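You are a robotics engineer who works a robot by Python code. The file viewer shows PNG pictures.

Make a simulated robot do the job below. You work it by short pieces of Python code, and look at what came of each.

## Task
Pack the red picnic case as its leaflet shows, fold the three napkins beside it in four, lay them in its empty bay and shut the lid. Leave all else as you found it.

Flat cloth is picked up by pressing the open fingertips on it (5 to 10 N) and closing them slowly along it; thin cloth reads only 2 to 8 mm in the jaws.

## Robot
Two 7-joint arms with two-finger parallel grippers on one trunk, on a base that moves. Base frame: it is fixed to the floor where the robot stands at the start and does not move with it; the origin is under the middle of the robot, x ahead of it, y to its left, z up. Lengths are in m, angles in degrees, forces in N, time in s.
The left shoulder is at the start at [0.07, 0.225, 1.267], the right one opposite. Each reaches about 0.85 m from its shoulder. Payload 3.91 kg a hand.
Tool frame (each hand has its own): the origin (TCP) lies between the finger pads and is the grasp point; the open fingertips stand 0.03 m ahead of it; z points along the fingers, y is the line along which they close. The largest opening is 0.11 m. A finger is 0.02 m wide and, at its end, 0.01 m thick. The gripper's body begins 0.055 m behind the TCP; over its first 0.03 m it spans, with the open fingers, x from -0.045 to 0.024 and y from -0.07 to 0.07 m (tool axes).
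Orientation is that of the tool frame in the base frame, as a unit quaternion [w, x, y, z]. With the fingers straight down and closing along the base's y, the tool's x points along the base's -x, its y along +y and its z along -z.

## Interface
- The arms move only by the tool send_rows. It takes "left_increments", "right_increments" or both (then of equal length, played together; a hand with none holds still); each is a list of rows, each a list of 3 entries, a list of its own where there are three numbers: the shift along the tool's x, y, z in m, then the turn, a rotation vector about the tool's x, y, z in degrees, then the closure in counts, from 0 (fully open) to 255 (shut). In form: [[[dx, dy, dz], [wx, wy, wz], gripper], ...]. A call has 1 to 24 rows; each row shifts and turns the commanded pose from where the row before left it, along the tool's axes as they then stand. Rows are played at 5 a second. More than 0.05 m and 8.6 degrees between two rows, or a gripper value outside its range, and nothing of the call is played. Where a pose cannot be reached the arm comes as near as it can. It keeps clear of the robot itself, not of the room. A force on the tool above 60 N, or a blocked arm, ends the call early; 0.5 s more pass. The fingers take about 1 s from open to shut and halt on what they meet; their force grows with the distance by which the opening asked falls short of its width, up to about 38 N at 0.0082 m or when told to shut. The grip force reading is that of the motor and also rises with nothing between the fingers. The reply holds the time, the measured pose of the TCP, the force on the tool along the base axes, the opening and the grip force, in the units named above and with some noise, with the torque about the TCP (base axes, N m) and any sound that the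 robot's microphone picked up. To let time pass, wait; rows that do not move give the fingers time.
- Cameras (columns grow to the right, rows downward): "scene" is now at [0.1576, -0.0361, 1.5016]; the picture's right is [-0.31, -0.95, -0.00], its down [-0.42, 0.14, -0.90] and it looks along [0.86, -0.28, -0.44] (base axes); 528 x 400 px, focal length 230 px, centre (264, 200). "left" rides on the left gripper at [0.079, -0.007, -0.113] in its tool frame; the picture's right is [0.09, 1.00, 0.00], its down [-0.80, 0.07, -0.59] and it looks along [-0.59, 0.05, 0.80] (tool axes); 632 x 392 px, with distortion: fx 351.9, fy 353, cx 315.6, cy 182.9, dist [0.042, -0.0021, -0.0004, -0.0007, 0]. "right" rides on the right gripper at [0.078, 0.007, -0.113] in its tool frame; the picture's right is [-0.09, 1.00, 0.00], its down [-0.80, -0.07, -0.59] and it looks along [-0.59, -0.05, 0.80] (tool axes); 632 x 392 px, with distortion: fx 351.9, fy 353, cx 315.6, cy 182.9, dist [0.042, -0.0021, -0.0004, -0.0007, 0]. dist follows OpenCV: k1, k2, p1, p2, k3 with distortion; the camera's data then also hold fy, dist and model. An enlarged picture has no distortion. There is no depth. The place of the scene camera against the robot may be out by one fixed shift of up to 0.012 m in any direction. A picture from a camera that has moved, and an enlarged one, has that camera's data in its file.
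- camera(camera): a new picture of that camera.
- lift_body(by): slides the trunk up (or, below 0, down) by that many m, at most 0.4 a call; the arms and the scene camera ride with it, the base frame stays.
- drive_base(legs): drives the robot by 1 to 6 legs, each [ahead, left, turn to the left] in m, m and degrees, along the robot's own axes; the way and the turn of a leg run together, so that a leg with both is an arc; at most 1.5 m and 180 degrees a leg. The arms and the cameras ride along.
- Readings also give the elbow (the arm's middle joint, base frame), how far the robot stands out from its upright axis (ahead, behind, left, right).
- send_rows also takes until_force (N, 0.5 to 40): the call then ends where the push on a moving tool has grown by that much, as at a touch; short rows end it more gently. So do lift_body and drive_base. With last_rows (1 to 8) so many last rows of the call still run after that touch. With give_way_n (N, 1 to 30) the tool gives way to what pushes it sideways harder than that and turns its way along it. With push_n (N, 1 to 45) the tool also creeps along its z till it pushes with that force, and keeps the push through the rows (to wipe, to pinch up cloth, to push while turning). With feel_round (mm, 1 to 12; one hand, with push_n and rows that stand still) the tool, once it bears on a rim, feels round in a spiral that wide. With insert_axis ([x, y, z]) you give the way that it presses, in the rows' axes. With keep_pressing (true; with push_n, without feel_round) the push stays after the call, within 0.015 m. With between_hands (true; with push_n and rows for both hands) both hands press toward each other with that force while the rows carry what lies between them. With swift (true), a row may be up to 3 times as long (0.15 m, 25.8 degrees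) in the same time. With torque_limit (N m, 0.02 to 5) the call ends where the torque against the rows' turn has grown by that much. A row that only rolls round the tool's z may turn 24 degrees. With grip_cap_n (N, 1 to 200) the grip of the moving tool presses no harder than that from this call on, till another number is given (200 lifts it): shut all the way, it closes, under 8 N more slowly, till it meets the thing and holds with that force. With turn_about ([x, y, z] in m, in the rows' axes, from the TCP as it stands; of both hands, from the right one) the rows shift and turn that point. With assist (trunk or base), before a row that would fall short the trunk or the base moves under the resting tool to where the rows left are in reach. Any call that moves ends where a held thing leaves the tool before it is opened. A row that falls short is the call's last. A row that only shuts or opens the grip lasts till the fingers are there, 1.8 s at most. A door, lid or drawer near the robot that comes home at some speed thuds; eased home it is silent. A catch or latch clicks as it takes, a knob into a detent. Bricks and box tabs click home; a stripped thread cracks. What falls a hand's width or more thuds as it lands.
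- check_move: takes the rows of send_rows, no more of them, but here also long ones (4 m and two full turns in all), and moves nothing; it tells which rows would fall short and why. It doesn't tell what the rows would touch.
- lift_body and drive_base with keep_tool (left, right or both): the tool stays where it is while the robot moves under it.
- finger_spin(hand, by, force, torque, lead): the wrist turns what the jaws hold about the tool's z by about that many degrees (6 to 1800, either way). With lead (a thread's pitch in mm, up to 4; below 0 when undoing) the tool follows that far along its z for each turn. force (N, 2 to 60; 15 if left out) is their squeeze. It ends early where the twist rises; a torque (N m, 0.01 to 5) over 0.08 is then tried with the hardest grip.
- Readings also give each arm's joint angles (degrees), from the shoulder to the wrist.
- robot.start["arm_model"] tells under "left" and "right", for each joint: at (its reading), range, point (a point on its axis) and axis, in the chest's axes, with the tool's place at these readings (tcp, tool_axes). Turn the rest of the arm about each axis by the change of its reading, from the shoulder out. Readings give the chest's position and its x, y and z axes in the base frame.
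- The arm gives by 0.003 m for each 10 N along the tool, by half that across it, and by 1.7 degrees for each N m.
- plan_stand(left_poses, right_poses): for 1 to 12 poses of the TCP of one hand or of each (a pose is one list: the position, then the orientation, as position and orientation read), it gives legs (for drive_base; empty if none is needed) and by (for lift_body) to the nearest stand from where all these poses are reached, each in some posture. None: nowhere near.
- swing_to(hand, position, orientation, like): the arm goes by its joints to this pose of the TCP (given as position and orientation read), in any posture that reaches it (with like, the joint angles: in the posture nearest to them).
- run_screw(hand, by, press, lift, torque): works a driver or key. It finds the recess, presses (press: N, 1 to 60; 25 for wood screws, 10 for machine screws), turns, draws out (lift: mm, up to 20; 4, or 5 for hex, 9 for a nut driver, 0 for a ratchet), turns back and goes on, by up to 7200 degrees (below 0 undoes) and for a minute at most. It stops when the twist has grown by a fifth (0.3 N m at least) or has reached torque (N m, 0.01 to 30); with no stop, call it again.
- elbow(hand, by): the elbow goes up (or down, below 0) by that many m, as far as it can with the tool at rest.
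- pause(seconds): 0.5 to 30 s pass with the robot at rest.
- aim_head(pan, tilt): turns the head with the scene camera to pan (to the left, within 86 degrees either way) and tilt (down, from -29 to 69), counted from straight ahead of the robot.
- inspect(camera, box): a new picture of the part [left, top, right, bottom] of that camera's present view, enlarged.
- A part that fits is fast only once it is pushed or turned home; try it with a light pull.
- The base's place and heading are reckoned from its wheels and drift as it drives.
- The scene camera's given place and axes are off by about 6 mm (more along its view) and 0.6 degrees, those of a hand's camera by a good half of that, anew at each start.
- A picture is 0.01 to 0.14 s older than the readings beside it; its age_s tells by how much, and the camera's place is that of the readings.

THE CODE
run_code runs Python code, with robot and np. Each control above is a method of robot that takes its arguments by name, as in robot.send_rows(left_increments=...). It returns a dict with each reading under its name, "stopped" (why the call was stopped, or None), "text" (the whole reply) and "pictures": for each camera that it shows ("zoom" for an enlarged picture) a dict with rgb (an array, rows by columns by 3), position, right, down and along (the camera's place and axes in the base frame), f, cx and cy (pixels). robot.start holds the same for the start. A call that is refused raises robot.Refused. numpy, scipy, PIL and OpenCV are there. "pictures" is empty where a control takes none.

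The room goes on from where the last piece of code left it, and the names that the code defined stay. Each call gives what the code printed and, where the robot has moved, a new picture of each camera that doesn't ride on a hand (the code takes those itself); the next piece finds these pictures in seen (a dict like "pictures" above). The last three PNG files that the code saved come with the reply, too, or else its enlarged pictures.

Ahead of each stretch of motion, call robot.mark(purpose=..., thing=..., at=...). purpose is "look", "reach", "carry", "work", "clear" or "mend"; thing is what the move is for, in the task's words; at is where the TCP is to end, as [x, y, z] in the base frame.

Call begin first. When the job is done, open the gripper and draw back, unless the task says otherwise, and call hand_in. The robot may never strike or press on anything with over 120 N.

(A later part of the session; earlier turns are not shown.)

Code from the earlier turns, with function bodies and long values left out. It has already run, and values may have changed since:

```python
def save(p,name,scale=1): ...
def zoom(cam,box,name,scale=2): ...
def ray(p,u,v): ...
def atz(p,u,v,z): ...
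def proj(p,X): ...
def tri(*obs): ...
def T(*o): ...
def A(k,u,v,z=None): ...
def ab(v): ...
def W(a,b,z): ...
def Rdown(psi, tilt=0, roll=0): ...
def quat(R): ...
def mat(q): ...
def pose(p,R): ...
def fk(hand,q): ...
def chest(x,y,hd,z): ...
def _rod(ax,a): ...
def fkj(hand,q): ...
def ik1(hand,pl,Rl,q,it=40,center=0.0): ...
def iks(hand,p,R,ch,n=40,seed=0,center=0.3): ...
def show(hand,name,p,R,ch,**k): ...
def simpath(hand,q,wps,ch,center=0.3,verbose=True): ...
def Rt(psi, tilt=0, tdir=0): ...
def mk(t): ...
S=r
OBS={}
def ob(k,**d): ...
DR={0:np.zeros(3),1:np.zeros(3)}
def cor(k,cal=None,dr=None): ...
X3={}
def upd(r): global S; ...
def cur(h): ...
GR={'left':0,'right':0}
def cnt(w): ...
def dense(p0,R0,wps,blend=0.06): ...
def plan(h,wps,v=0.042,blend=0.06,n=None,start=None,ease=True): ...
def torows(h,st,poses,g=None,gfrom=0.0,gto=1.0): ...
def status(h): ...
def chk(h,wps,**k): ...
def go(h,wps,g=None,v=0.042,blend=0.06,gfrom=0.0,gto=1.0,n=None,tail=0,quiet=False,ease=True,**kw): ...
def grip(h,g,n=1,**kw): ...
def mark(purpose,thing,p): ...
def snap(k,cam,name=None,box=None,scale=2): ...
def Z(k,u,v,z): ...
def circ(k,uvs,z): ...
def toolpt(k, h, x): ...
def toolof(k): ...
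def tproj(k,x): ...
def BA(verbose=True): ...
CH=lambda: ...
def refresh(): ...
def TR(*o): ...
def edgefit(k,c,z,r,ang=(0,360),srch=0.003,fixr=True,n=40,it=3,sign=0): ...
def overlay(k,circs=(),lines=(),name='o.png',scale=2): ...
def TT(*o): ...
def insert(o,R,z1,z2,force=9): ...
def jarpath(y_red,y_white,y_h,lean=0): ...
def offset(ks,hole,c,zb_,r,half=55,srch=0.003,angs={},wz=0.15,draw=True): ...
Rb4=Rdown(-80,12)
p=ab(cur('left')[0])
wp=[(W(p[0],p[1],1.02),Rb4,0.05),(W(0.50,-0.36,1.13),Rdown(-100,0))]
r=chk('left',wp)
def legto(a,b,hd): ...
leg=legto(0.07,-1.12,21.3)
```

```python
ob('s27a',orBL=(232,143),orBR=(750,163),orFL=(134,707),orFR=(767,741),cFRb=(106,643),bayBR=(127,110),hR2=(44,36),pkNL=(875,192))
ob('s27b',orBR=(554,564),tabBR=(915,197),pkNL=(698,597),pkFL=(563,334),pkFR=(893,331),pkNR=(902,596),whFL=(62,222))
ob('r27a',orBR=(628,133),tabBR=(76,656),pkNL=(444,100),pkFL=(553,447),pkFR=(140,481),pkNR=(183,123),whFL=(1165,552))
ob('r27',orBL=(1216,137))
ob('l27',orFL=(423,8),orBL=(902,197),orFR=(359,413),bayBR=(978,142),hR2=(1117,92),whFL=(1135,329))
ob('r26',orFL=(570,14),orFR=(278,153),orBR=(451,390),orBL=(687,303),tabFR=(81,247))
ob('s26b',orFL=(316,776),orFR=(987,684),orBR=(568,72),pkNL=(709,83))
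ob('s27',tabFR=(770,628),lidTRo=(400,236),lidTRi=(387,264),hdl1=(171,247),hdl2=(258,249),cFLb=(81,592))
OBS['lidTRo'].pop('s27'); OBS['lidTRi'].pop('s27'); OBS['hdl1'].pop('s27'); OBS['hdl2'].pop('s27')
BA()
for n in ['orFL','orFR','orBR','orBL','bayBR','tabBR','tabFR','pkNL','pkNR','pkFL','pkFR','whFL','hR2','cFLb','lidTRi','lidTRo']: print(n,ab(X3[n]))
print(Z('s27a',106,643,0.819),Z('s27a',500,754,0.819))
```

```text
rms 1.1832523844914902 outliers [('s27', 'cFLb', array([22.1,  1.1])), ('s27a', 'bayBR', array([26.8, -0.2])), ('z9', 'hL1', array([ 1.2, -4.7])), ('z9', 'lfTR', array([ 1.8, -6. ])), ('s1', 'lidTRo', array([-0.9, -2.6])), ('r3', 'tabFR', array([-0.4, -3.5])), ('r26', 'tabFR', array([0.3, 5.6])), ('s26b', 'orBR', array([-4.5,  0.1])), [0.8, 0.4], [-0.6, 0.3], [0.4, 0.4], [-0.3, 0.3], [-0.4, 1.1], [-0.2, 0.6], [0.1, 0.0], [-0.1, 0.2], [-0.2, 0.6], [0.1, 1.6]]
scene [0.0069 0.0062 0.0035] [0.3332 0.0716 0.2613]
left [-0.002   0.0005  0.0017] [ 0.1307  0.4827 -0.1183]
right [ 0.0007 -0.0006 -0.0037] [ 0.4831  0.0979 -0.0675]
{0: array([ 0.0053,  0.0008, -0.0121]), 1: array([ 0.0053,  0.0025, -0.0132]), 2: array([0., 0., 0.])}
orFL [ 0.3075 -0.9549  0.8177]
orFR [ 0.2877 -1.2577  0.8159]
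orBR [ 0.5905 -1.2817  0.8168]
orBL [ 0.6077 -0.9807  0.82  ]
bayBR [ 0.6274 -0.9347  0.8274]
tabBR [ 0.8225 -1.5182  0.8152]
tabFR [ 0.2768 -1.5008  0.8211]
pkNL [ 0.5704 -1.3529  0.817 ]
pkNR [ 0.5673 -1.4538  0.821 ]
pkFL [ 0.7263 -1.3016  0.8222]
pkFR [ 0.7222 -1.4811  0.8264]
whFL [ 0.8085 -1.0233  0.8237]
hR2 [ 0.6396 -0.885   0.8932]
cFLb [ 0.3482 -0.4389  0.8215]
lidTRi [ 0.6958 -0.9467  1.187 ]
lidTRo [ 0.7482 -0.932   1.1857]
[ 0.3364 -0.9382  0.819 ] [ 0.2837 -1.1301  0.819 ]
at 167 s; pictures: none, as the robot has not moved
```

```python
def plan2(wl,wr,v=0.042,blend=0.06,n=None,ease=True):
    if n is None: n=max([len(plan(h,w,v,blend,ease=ease)[1]) for h,w in (('left',wl),('right',wr)) if w])
    return {h:plan(h,w,v,blend,n,ease=ease) for h,w in (('left',wl),('right',wr)) if w}
def chk2(wl,wr,**k):
    pl=plan2(wl,wr,**k); kw={}
    for h,(st,ps) in pl.items():
        if len(ps)>24: ps=[ps[i] for i in np.round(np.linspace(0,len(ps)-1,24)).astype(int)]
        kw[h+'_increments']=torows(h,st,ps)
    r=robot.check_move(**kw); print('check:',len(ps),r['text']); return 'every row' in r['text']
def st2():
    for h in ('left','right'):
        p,R=cur(h); print(h[0],'t',S['time_s'],'pos',ab(p),'F',S[h+'_ft_force'],'w',S[h+'_grip_width'],'gf',S[h+'_grip_force'],'q',np.round(S[h+'_joint angles']).astype(int).tolist())
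    extra=[l for l in S['text'].split('\n') if not any(l.startswith(x) for x in ('time_s','left_','right_','trunk travel','robot x','stands out','chest ','head pan','left joints','right joints'))]
    if extra: print('   ',extra)
def go2(wl,wr,gl=None,gr=None,v=0.042,blend=0.06,gfrom=0.0,gto=1.0,n=None,tail=0,ease=True,**kw):
    pl=plan2(wl,wr,v,blend,n,ease); rows={h:torows(h,st,ps,gl if h=='left' else gr,gfrom,gto) for h,(st,ps) in pl.items()}
    for h in rows: rows[h]+=[[[0,0,0],[0,0,0],rows[h][-1][2]]]*tail
    N=len(list(rows.values())[0]); k=int(np.ceil(N/24)); m=int(np.ceil(N/k))
    for i in range(0,N,m):
        r=upd(robot.send_rows(**{h+'_increments':rows[h][i:i+m] for h in rows},**kw))
        for h in rows: GR[h]=rows[h][i:i+m][-1][2]
        if r['stopped']: break
    st2(); return r
ZT=0.818
C={n:Z('s27a',*uv,ZT)[:2] for n,uv in dict(BL=(232,143),BR=(750,163),FL=(134,707),FR=(767,741)).items()}; print(C)
u=(C['BL']+C['BR']-C['FL']-C['FR']); u/=np.linalg.norm(u); vv=np.array([-u[1],u[0]]); ang=np.degrees(np.arctan2(u[1],u[0])); print(u,ang)
OPEN=0.04
gL=C['BL']-u*(0.011+OPEN/2)-vv*0.016; gR=C['BR']-u*(0.011+OPEN/2)+vv*0.016
RL=Rdown(-90+ang); RR=Rdown(90+ang)
wl=[(W(gL[0]-0.02,gL[1],0.98),RL),(W(*gL,0.90),RL)]; wr=[(W(gR[0]-0.03,gR[1]-0.05,1.03),RR),(W(*gR,0.90),RR)]
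chk2(wl+[(W(*gL,0.847),RL)],wr+[(W(*gR,0.847),RR)])
simpath('right',np.array(S['right_joint angles']),[(str(i),w[0],w[1]) for i,w in enumerate(wr)],CH(),center=0.1)
```

```text
{'BL': array([ 0.6095, -0.9805]), 'BR': array([ 0.5904, -1.2828]), 'FL': array([ 0.3076, -0.9547]), 'FR': array([ 0.2869, -1.2571])}
[ 0.9964 -0.0848] -4.861736593657191
check: 18 right hand would fall short: row 12, 13, 14, 15, 16, 17, 18 (row 12: joint 1, 2 at its end (1 is at the shoulder); short by 0.023 m and 4.0 degrees; another posture of the arm reaches the last pose; with assist the robot looks for a place from which the rows are in reach)
  FAIL 0 0.93 [-65. 146.  34. 108. -46.   9.  83.]
at 167 s; pictures: scene
```

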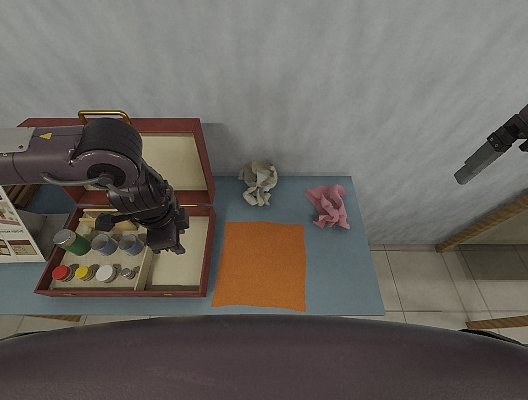

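```python
c0,Rch=CH(); Tp=W(0.50,-1.33,1.06)
qt,_=ik1('right',Rch.T@(Tp-c0),Rch.T@RR,[75,45,-95,95,-70,-5,55],it=60,center=0.2); print(np.round(qt))
qs=np.array(S['right_joint angles'])
for s in np.linspace(0,1,8):
    e,Rt_,pj,_=fkj('right',qs+s*(qt-qs)); print(np.round(ab(Rch@e+c0),2),'E',np.round(ab(Rch@pj[3]+c0),2),'W',np.round(ab(Rch@pj[4]+c0),2))
```

```text
[  86.   48. -108.  106.  -70.   -8.   60.]
[ 0.41 -1.49  1.36] E [ 0.12 -1.55  1.65] W [ 0.38 -1.45  1.6 ]
[ 0.42 -1.53  1.32] E [ 0.1  -1.6   1.59] W [ 0.38 -1.52  1.57]
[ 0.43 -1.53  1.26] E [ 0.1  -1.62  1.53] W [ 0.38 -1.56  1.51]
[ 0.44 -1.49  1.2 ] E [ 0.13 -1.64  1.47] W [ 0.41 -1.56  1.45]
[ 0.46 -1.44  1.15] E [ 0.18 -1.64  1.42] W [ 0.44 -1.53  1.39]
[ 0.47 -1.38  1.11] E [ 0.24 -1.62  1.4 ] W [ 0.47 -1.47  1.36]
[ 0.48 -1.34  1.08] E [ 0.3  -1.59  1.4 ] W [ 0.5  -1.4   1.34]
[ 0.5  -1.33  1.06] E [ 0.35 -1.55  1.42] W [ 0.51 -1.34  1.32]
at 167 s; pictures: none, as the robot has not moved
```

```python
mark('reach','orange napkin, far corners',W(*gR,0.85))
upd(robot.swing_to(hand='right',position=[float(x) for x in Tp],orientation=quat(RR),like=[float(x) for x in qt])); st2()
wl=[(W(gL[0]-0.01,gL[1],0.98),RL),(W(*gL,0.875),RL)]; wr=[(W(gR[0]-0.01,gR[1]-0.01,0.97),RR),(W(*gR,0.875),RR)]
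if chk2(wl+[(W(*gL,0.845),RL)],wr+[(W(*gR,0.845),RR)]):
    go2(wl,wr,cnt(OPEN),cnt(OPEN),gto=0.7)
    snap('l28','left','l.png'); snap('r28','right','r.png')
```

```text
l t 171.8 pos [ 0.4154 -0.9273  1.1284] F [0.8, 0.6, 1.5] w 0.0399 gf 0.0 q [101, 55, -113, 132, -75, -5, 87]
r t 171.8 pos [ 0.5001 -1.3298  1.0598] F [1.6, -0.5, 0.5] w 0.11 gf 0.1 q [86, 49, -107, 107, -71, -8, 61]
check: 10 every row is in reach
l t 174.1 pos [ 0.5773 -0.994   0.8747] F [0.3, 1.4, 2.5] w 0.0399 gf 0.1 q [70, 14, -123, 59, -48, 1, 48]
r t 174.1 pos [ 0.5613 -1.2654  0.8749] F [1.6, 0.1, 0.6] w 0.0399 gf 0.1 q [66, 20, -113, 62, -52, -7, 49]
at 174 s; pictures: scene, l.png, r.png
```

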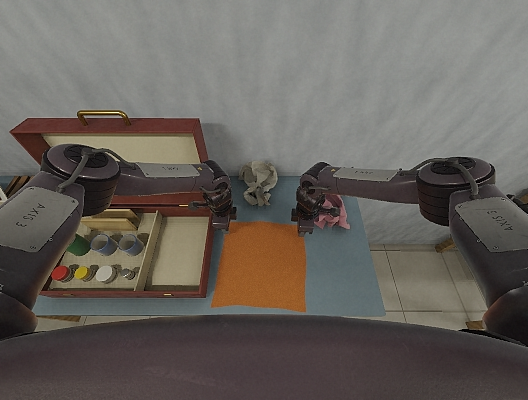

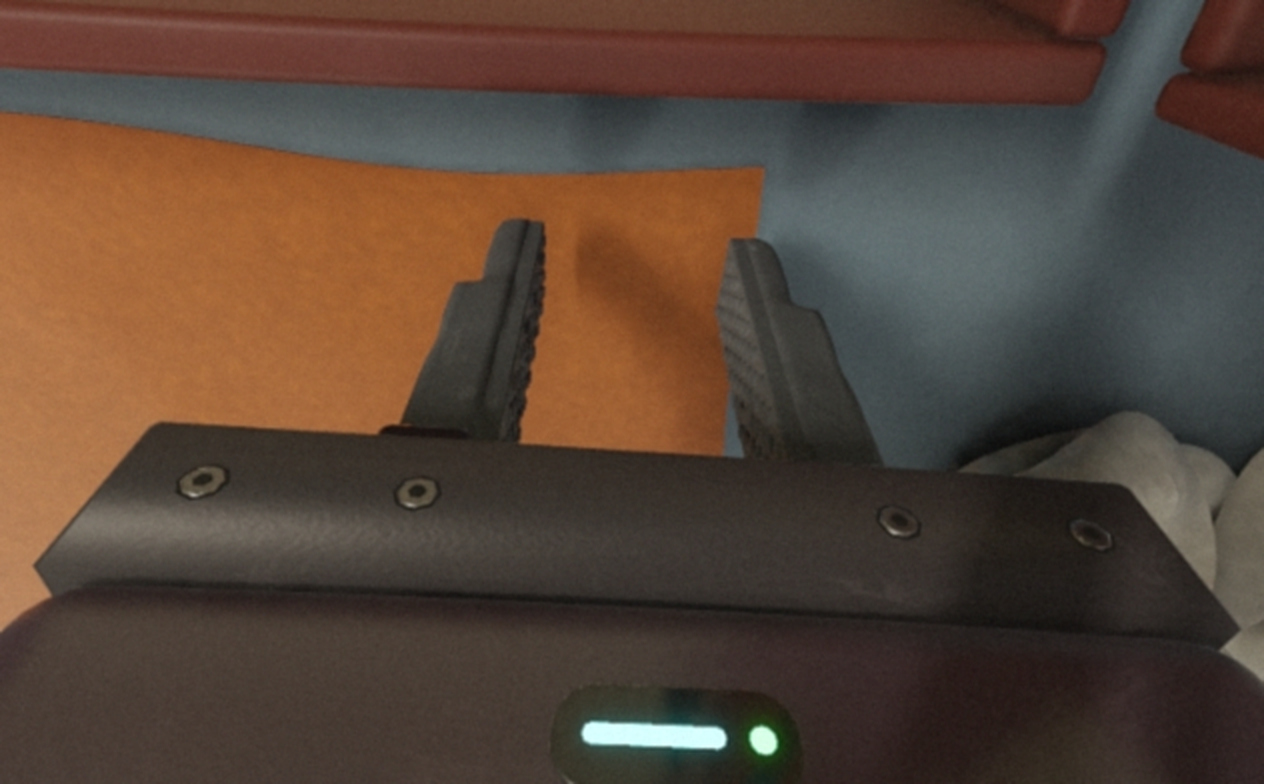

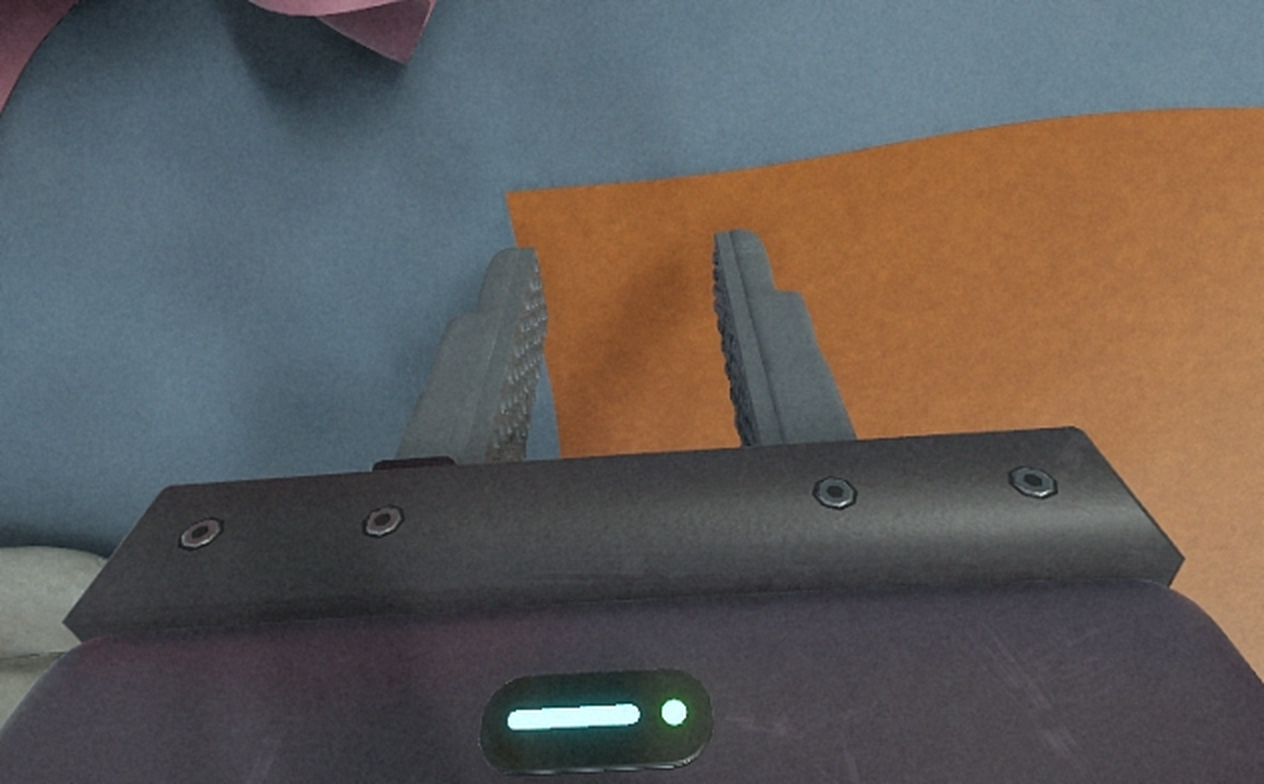

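```python
print(TR(('l28',764,166),('s27a',232,143)),TR(('r28',506,192),('s27a',750,163)))
cl=Z('l28',764,166,0.82)[:2]; cr=Z('r28',506,192,0.818)[:2]; print(cl,cr)
gL=cl-u*(0.010+OPEN/2)-vv*0.016; gR=cr-u*(0.010+OPEN/2)+vv*0.016
go2([(W(*gL,0.855),RL)],[(W(*gR,0.853),RR)],v=0.012)
def pinch(hands,w0,push=7,pre=3,step=0.005,cap=200):
    ws=list(np.arange(w0-step,0.0101,-step)); seq=[cnt(w0)]*pre+[cnt(w) for w in ws]+[255]*3
    r=upd(robot.send_rows(**{h+'_increments':[[[0,0,0],[0,0,0],g] for g in seq] for h in hands},push_n=push,grip_cap_n=cap))
    for h in hands: GR[h]=255
    st2()
mark('work','orange napkin, first fold',W(0.33,-0.97,0.86))
pinch(['left','right'],OPEN,pre=6)
snap('l29','left','l.png'); snap('r29','right','r.png'); snap('s29','scene','z1.png',[190,200,350,321])
```

```text
(array([ 0.6091, -0.9802,  0.8175]), [0.0006, 0.0006]) (array([ 0.5903, -1.2825,  0.8189]), [0.0003, 0.0003])
[ 0.608  -0.9789] [ 0.5908 -1.2821]
l t 175.0 pos [ 0.5778 -0.992   0.8546] F [0.2, -0.2, 1.7] w 0.0399 gf 0.1 q [68, 12, -124, 54, -46, 2, 46]
r t 175.0 pos [ 0.5632 -1.2634  0.8531] F [1.3, -0.1, 1.0] w 0.0399 gf 0.1 q [64, 17, -114, 56, -50, -5, 47]
l t 178.9 pos [ 0.5774 -0.9924  0.8514] F [-1.3, 0.6, 8.3] w 0.0 gf 29.9 q [67, 11, -124, 52, -46, 3, 45]
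r t 178.9 pos [ 0.5629 -1.2628  0.8516] F [1.1, -0.2, 7.2] w 0.0 gf 29.4 q [63, 16, -114, 56, -50, -5, 47]
at 179 s; pictures: scene, l.png, r.png, z1.png
```

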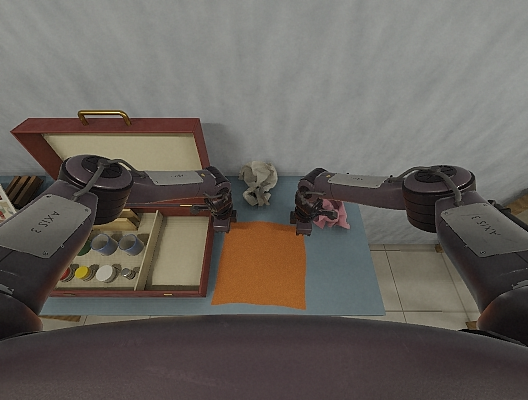

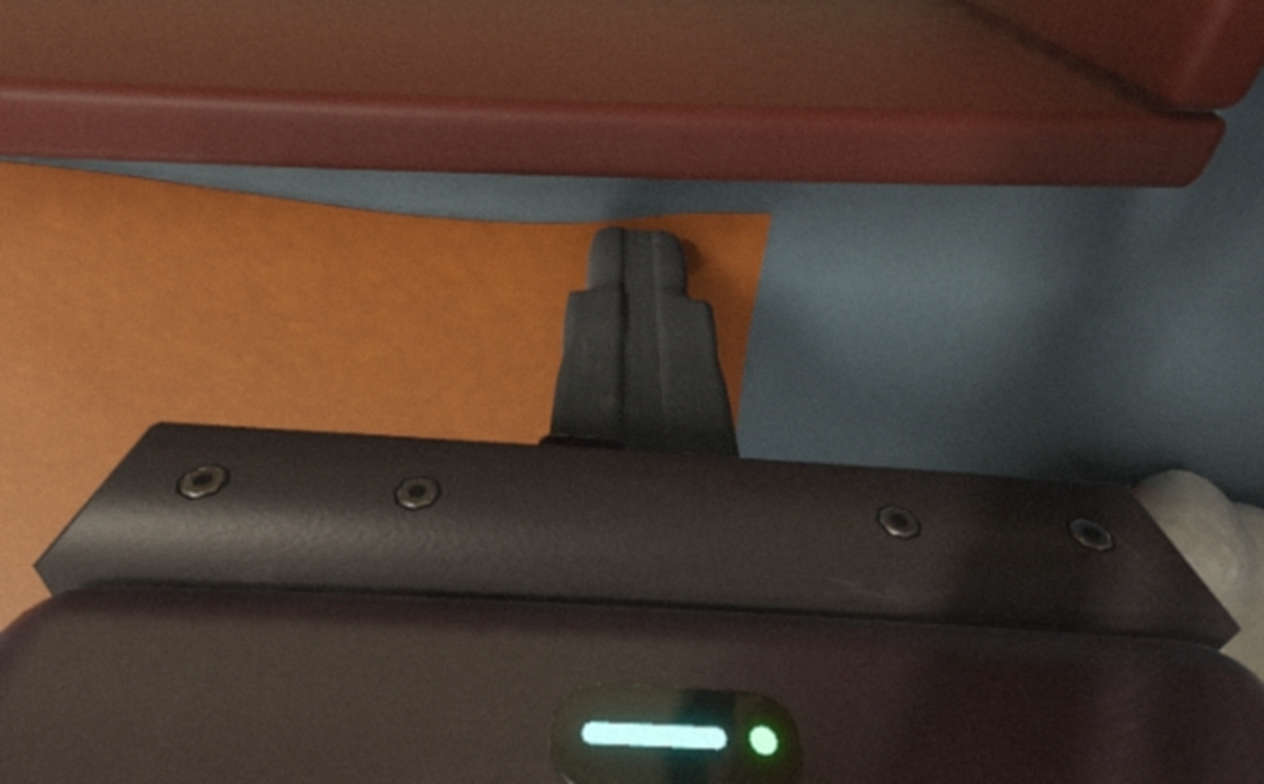

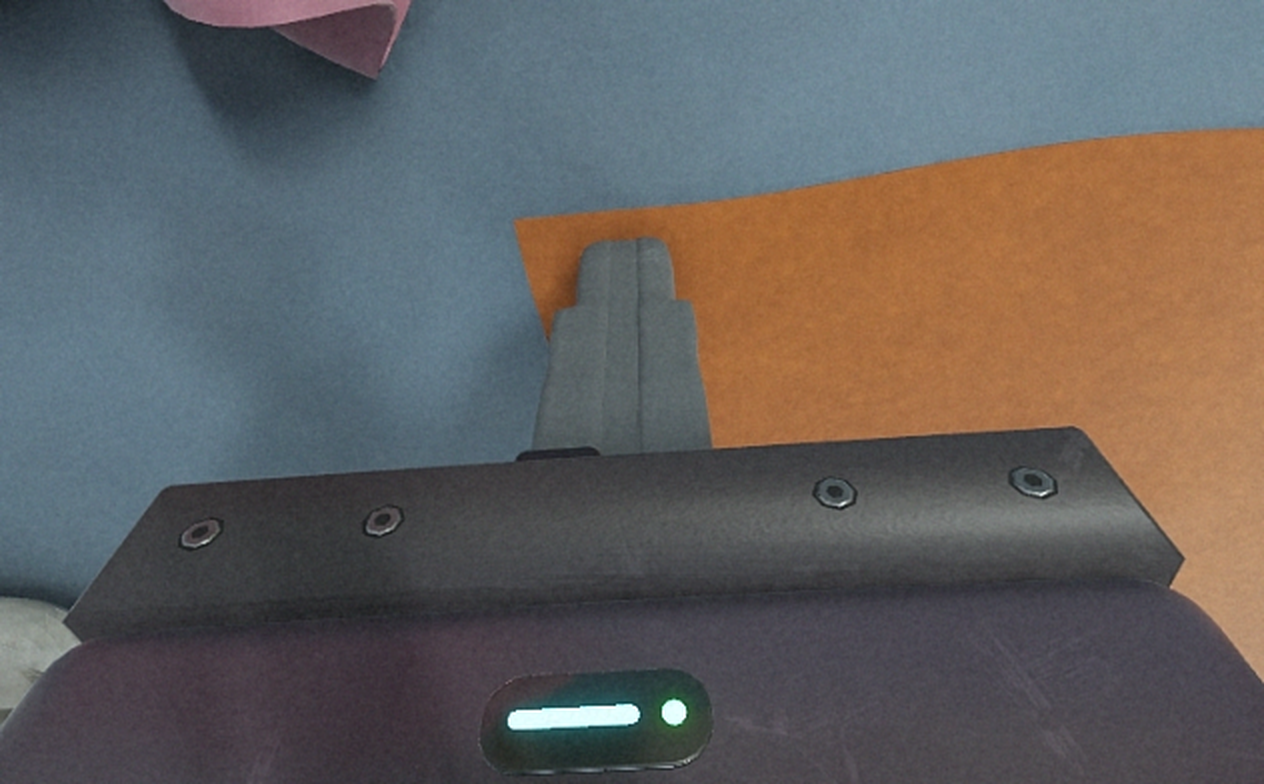

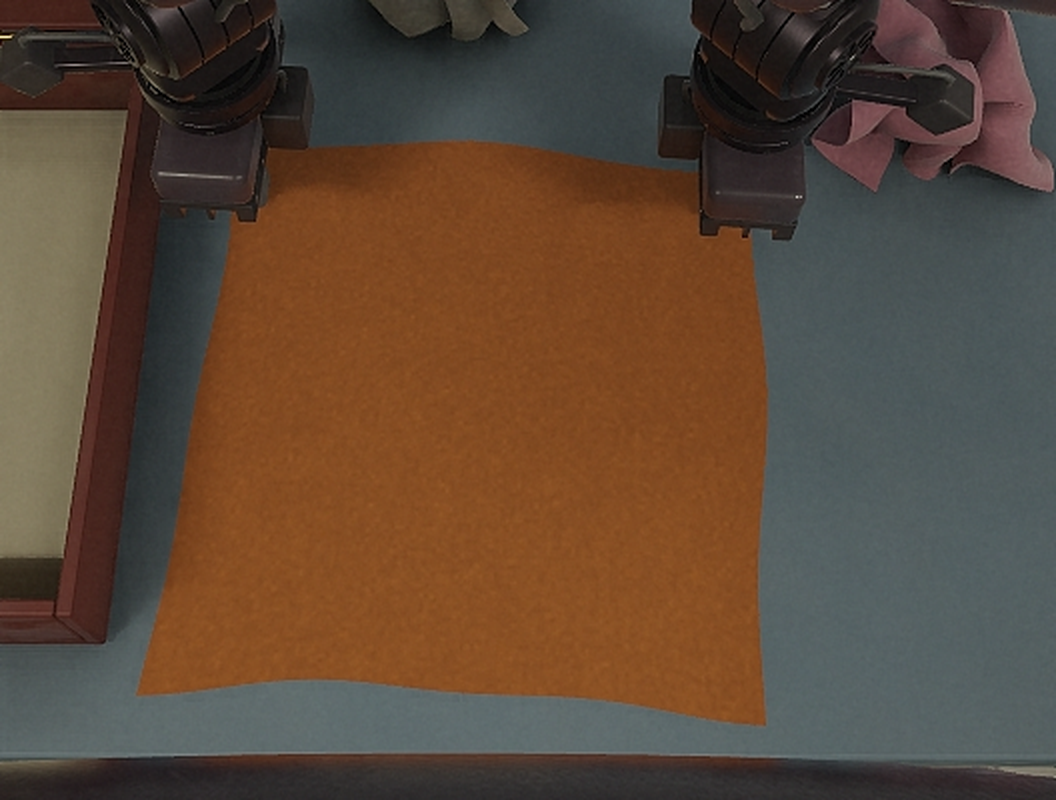

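```python
pl,pr=ab(cur('left')[0]),ab(cur('right')[0])
go2([(W(pl[0]-0.004,pl[1],0.872),RL)],[(W(pr[0]-0.004,pr[1],0.872),RR)],v=0.01)
snap('l29','left','l.png',[200,40,440,190]); snap('r29','right','r.png',[200,40,440,190]); snap('s29','scene','z1.png',[190,200,350,321])
```

```text
l t 179.8 pos [ 0.5736 -0.9927  0.8674] F [0.7, 1.3, 0.2] w 0.0 gf 29.5 q [69, 14, -123, 58, -48, 0, 47]
r t 179.8 pos [ 0.5596 -1.2639  0.8668] F [1.6, 1.4, -0.4] w 0.0 gf 29.7 q [65, 19, -113, 61, -52, -7, 48]
    ['stopped in row 3 (left hand): the held thing left the tool; the commanded pose is now the measured one']
at 180 s; pictures: scene, l.png, r.png, z1.png
```

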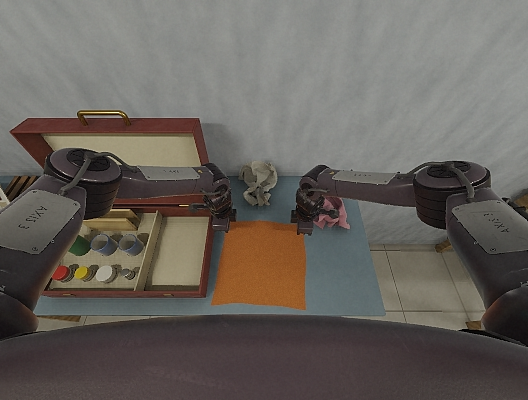

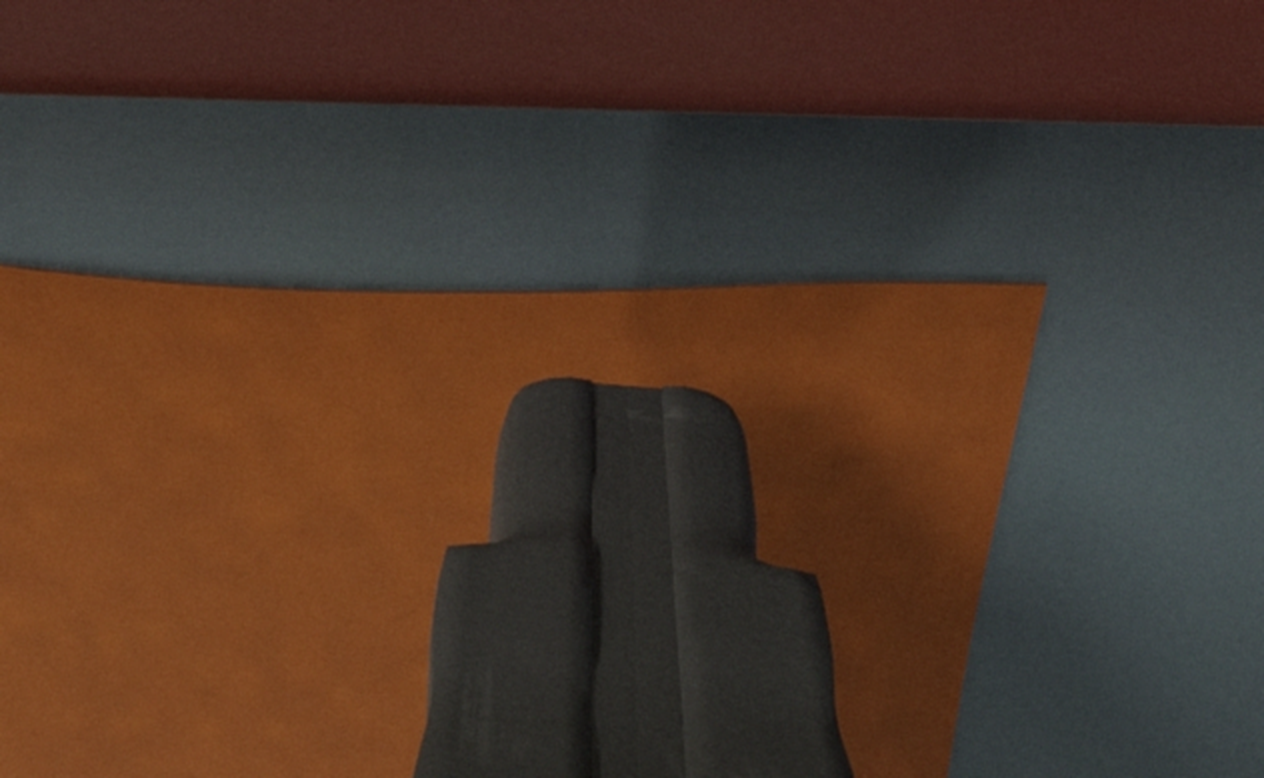

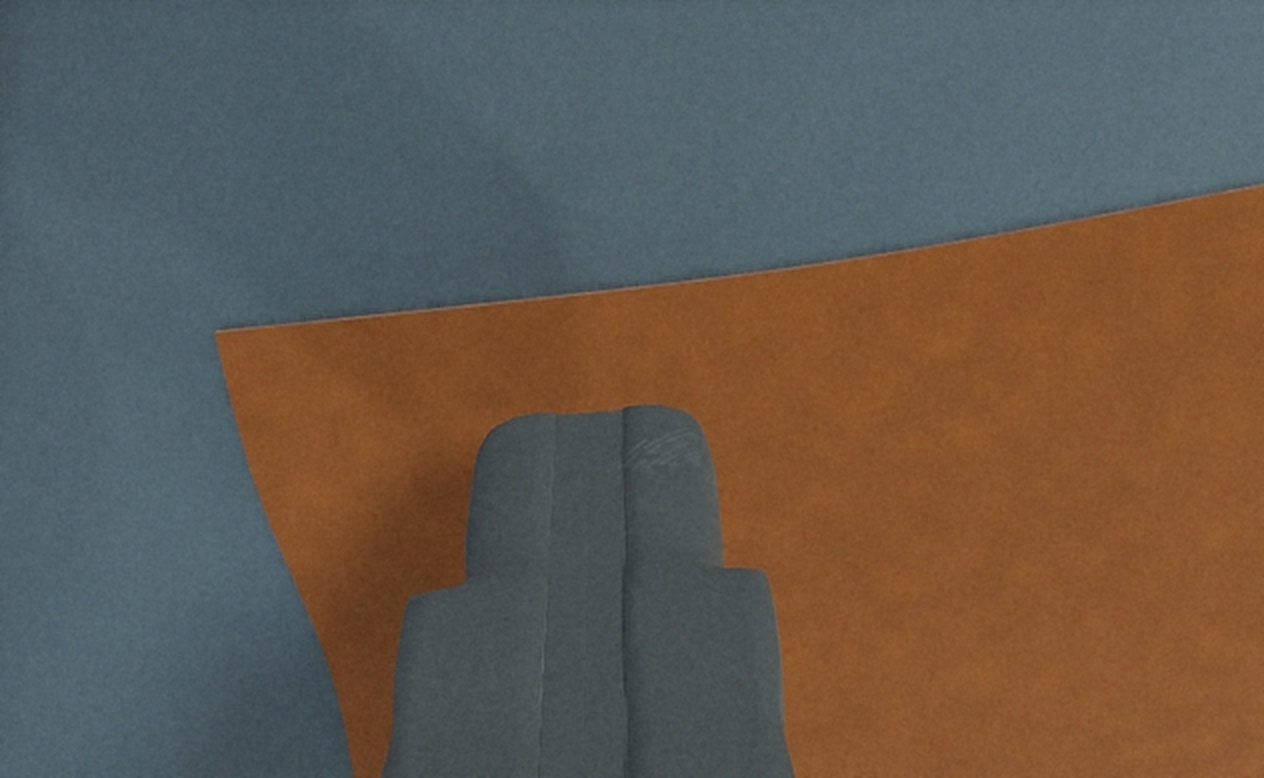

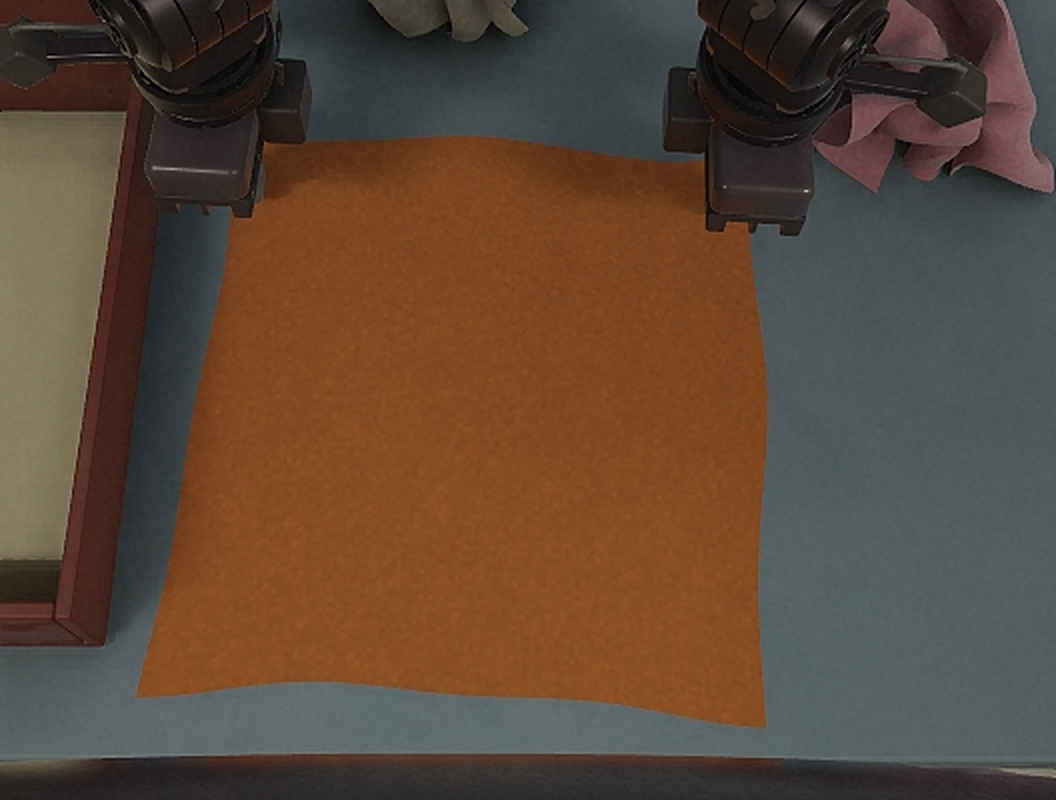

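```python
mark('mend','orange napkin, far corners',W(0.565,-0.99,0.851))
cl=Z('l29',1047,283,0.819)[:2]; cr=Z('r29',215,330,0.819)[:2]; print(cl,cr)
OPEN=0.072
gL=cl-u*(0.010+OPEN/2)-vv*0.018; gR=cr-u*(0.010+OPEN/2)+vv*0.016
go2([(W(*gL,0.864),RL),(W(*gL,0.855),RL)],[(W(*gR,0.864),RR),(W(*gR,0.855),RR)],cnt(OPEN),cnt(OPEN),n=5,gto=0.4,blend=0.004)
pinch(['left','right'],OPEN,pre=6,push=8)
snap('l29','left','l.png'); snap('r29','right','r.png'); snap('s29','scene','z1.png',[190,200,350,321])
```

```text
[ 0.6121 -0.9813] [ 0.5943 -1.2807]
l t 181.2 pos [ 0.5645 -0.9948  0.8547] F [1.1, 1.1, 1.9] w 0.072 gf 0.1 q [67, 13, -123, 58, -47, 0, 47]
r t 181.2 pos [ 0.5496 -1.2605  0.8552] F [1.1, -0.1, 0.0] w 0.0719 gf 0.0 q [63, 19, -113, 61, -51, -8, 48]
l t 188.6 pos [ 0.5655 -0.9958  0.8514] F [2.5, 1.4, 7.9] w 0.0021 gf 38.0 q [67, 13, -122, 56, -46, 0, 46]
r t 188.6 pos [ 0.5495 -1.2605  0.8516] F [0.1, -0.9, 8.7] w 0.0021 gf 38.1 q [63, 18, -113, 59, -50, -8, 48]
at 189 s; pictures: scene, l.png, r.png, z1.png
```

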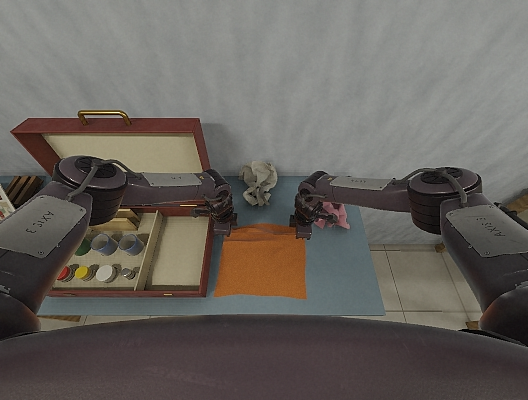

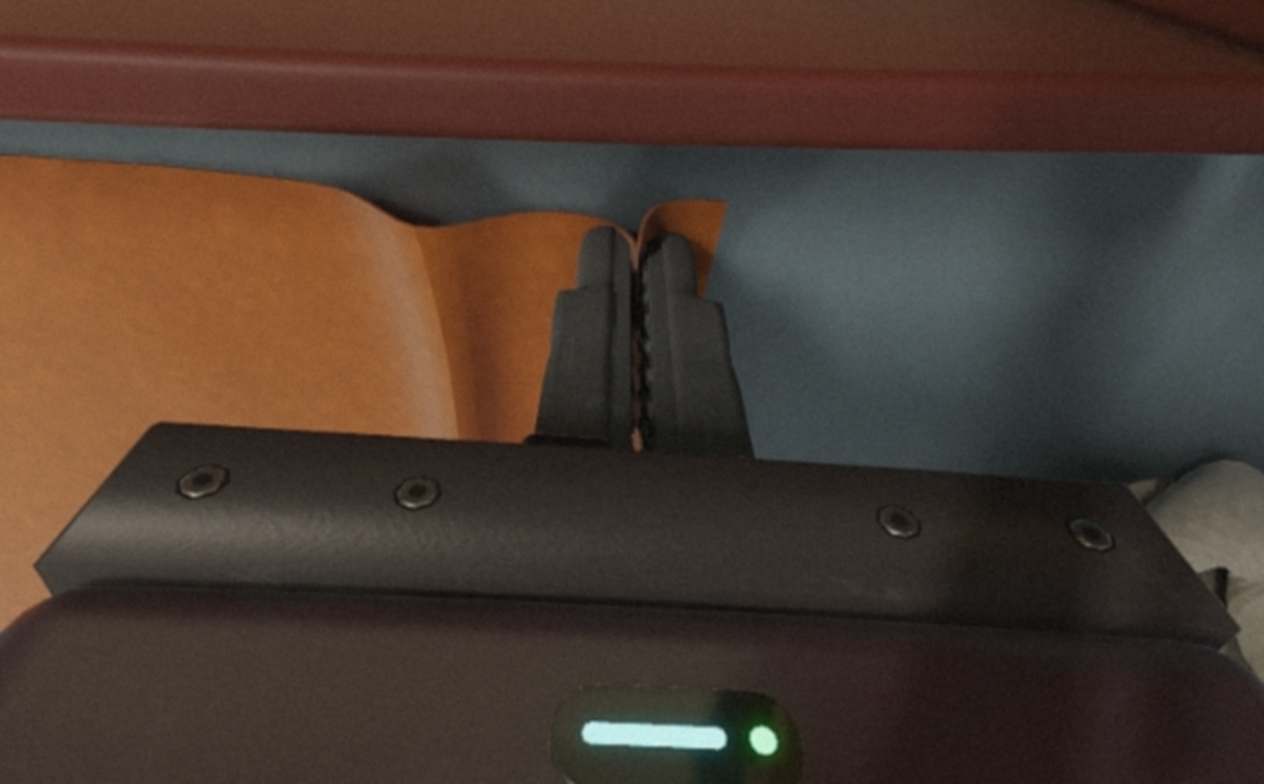

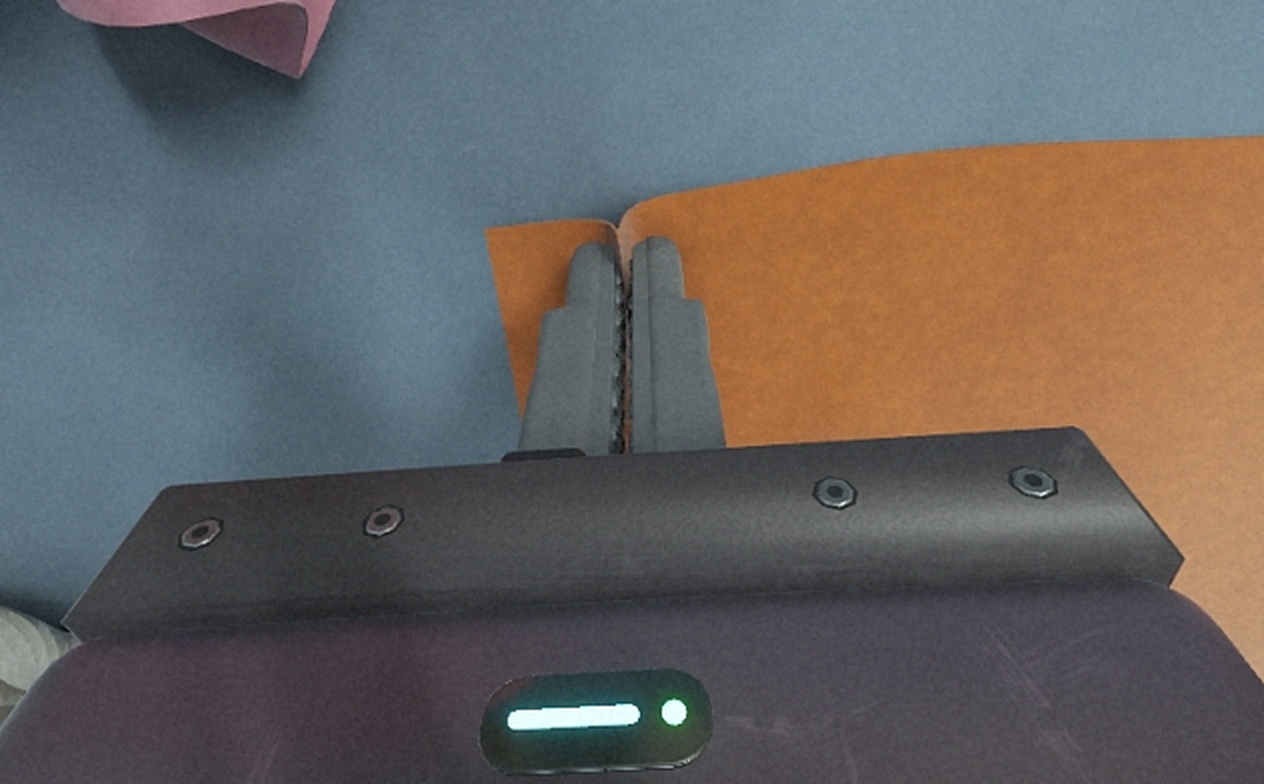

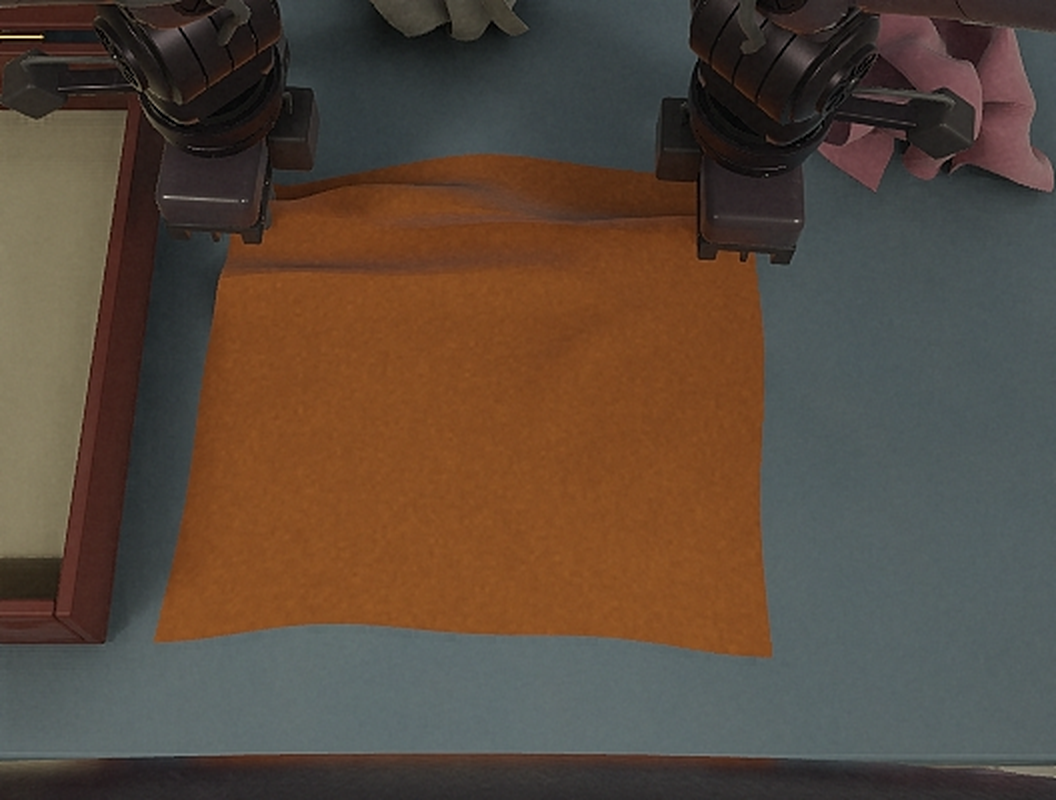

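```python
print(Z('s29',155,641,0.819),Z('s29',772,657,0.819),Z('l29',727,202,0.82),Z('r29',485,228,0.82))
mark('work','orange napkin, first fold',W(0.47,-1.02,0.86))
RL=Rdown(-90.5); RR=Rdown(89.5); bL,bR=-1.022,-1.289
wl=[(W(0.545,-1.003,0.95),RL),(W(0.57,bL,1.105),RL)]; wr=[(W(0.535,-1.269,0.945),RR),(W(0.568,bR,1.092),RR)]
if chk2(wl,wr):
    go2(wl,wr,v=0.028)
    snap('l30','left','l.png'); snap('r30','right','r.png'); snap('s30','scene','z1.png',[160,130,380,297])
```

```text
[ 0.3373 -0.9621  0.819 ] [ 0.324  -1.2637  0.819 ] [ 0.5848 -0.9803  0.82  ] [ 0.5793 -1.2787  0.82  ]
check: 8 every row is in reach
l t 191.3 pos [ 0.5693 -1.0229  1.102 ] F [-1.3, 0.6, 0.4] w 0.0021 gf 38.2 q [96, 24, -112, 92, -71, 4, 67]
r t 191.3 pos [ 0.5673 -1.2889  1.0897] F [0.9, -0.3, 0.1] w 0.002 gf 37.9 q [91, 36, -107, 93, -73, -1, 57]
at 193 s; pictures: scene, l.png, r.png, z1.png
```

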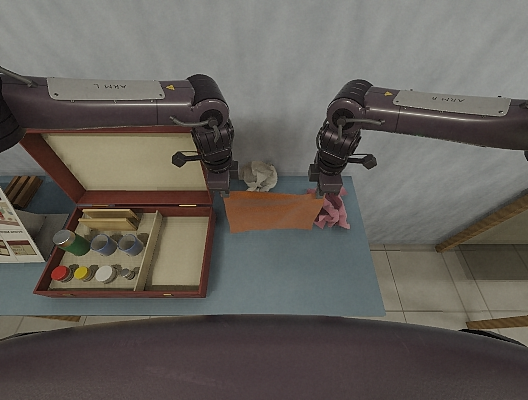

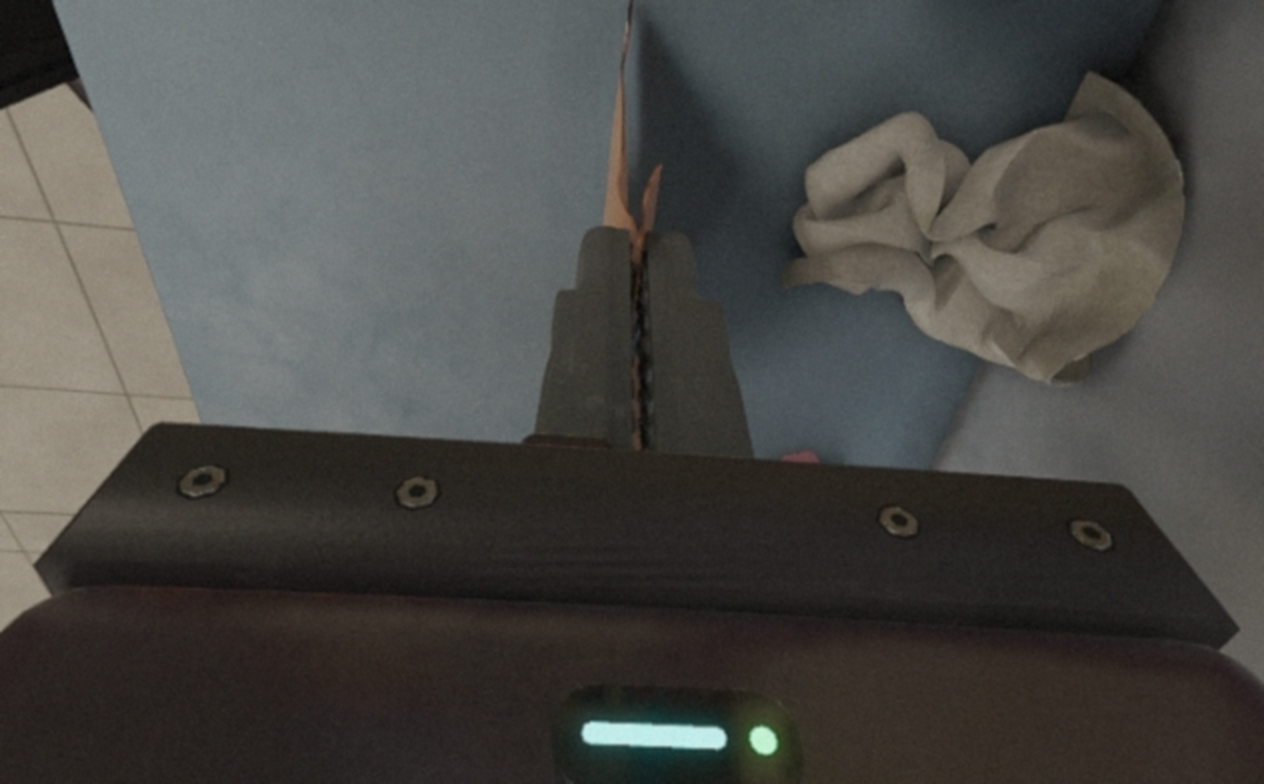

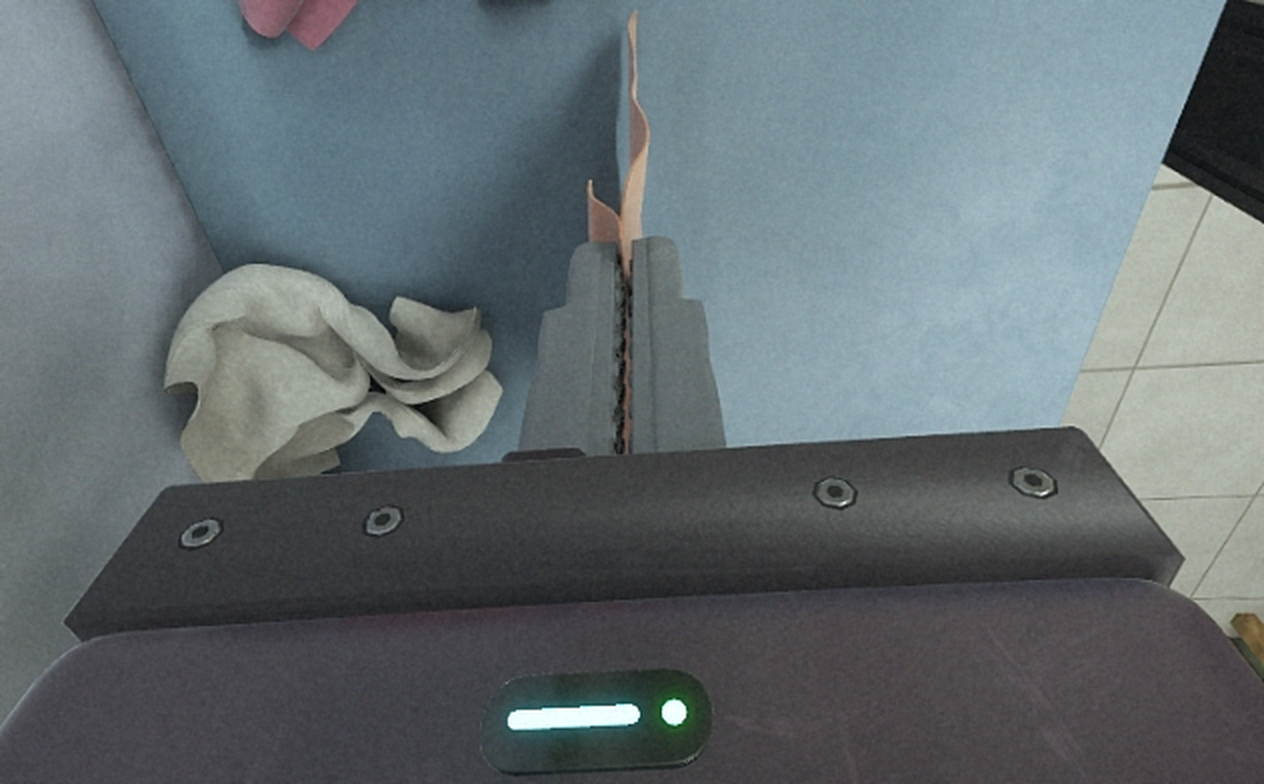

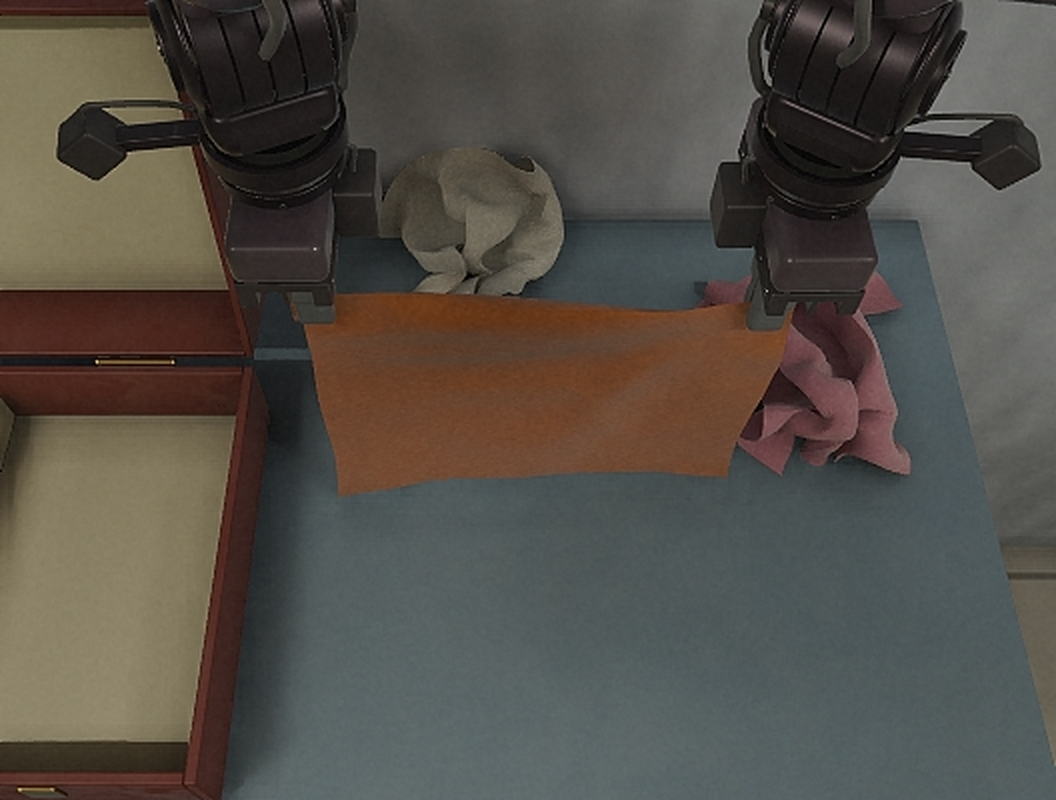

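```python
def Aat(k,u,v,a):
    o,d=ray(cor(k),u/2,v/2); o,d=ab(o),ab(d); return o+d*(a-o[0])/d[0]
print(Aat('s30',339,497,0.568),Aat('s30',727,478,0.566),Aat('s30',570,472,0.566))
print(TR(('s30',727,478),('r30',635,10)), Z('l30',632,0,0.82))
```

```text
[ 0.568  -1.0017  0.7975] [ 0.566  -1.3086  0.8245] [ 0.566  -1.1847  0.8409]
(array([ 0.5641, -1.3076,  0.8288]), [0.0001, 0.0001]) [ 0.5686 -1.0084  0.82  ]
at 193 s; pictures: none, as the robot has not moved
```

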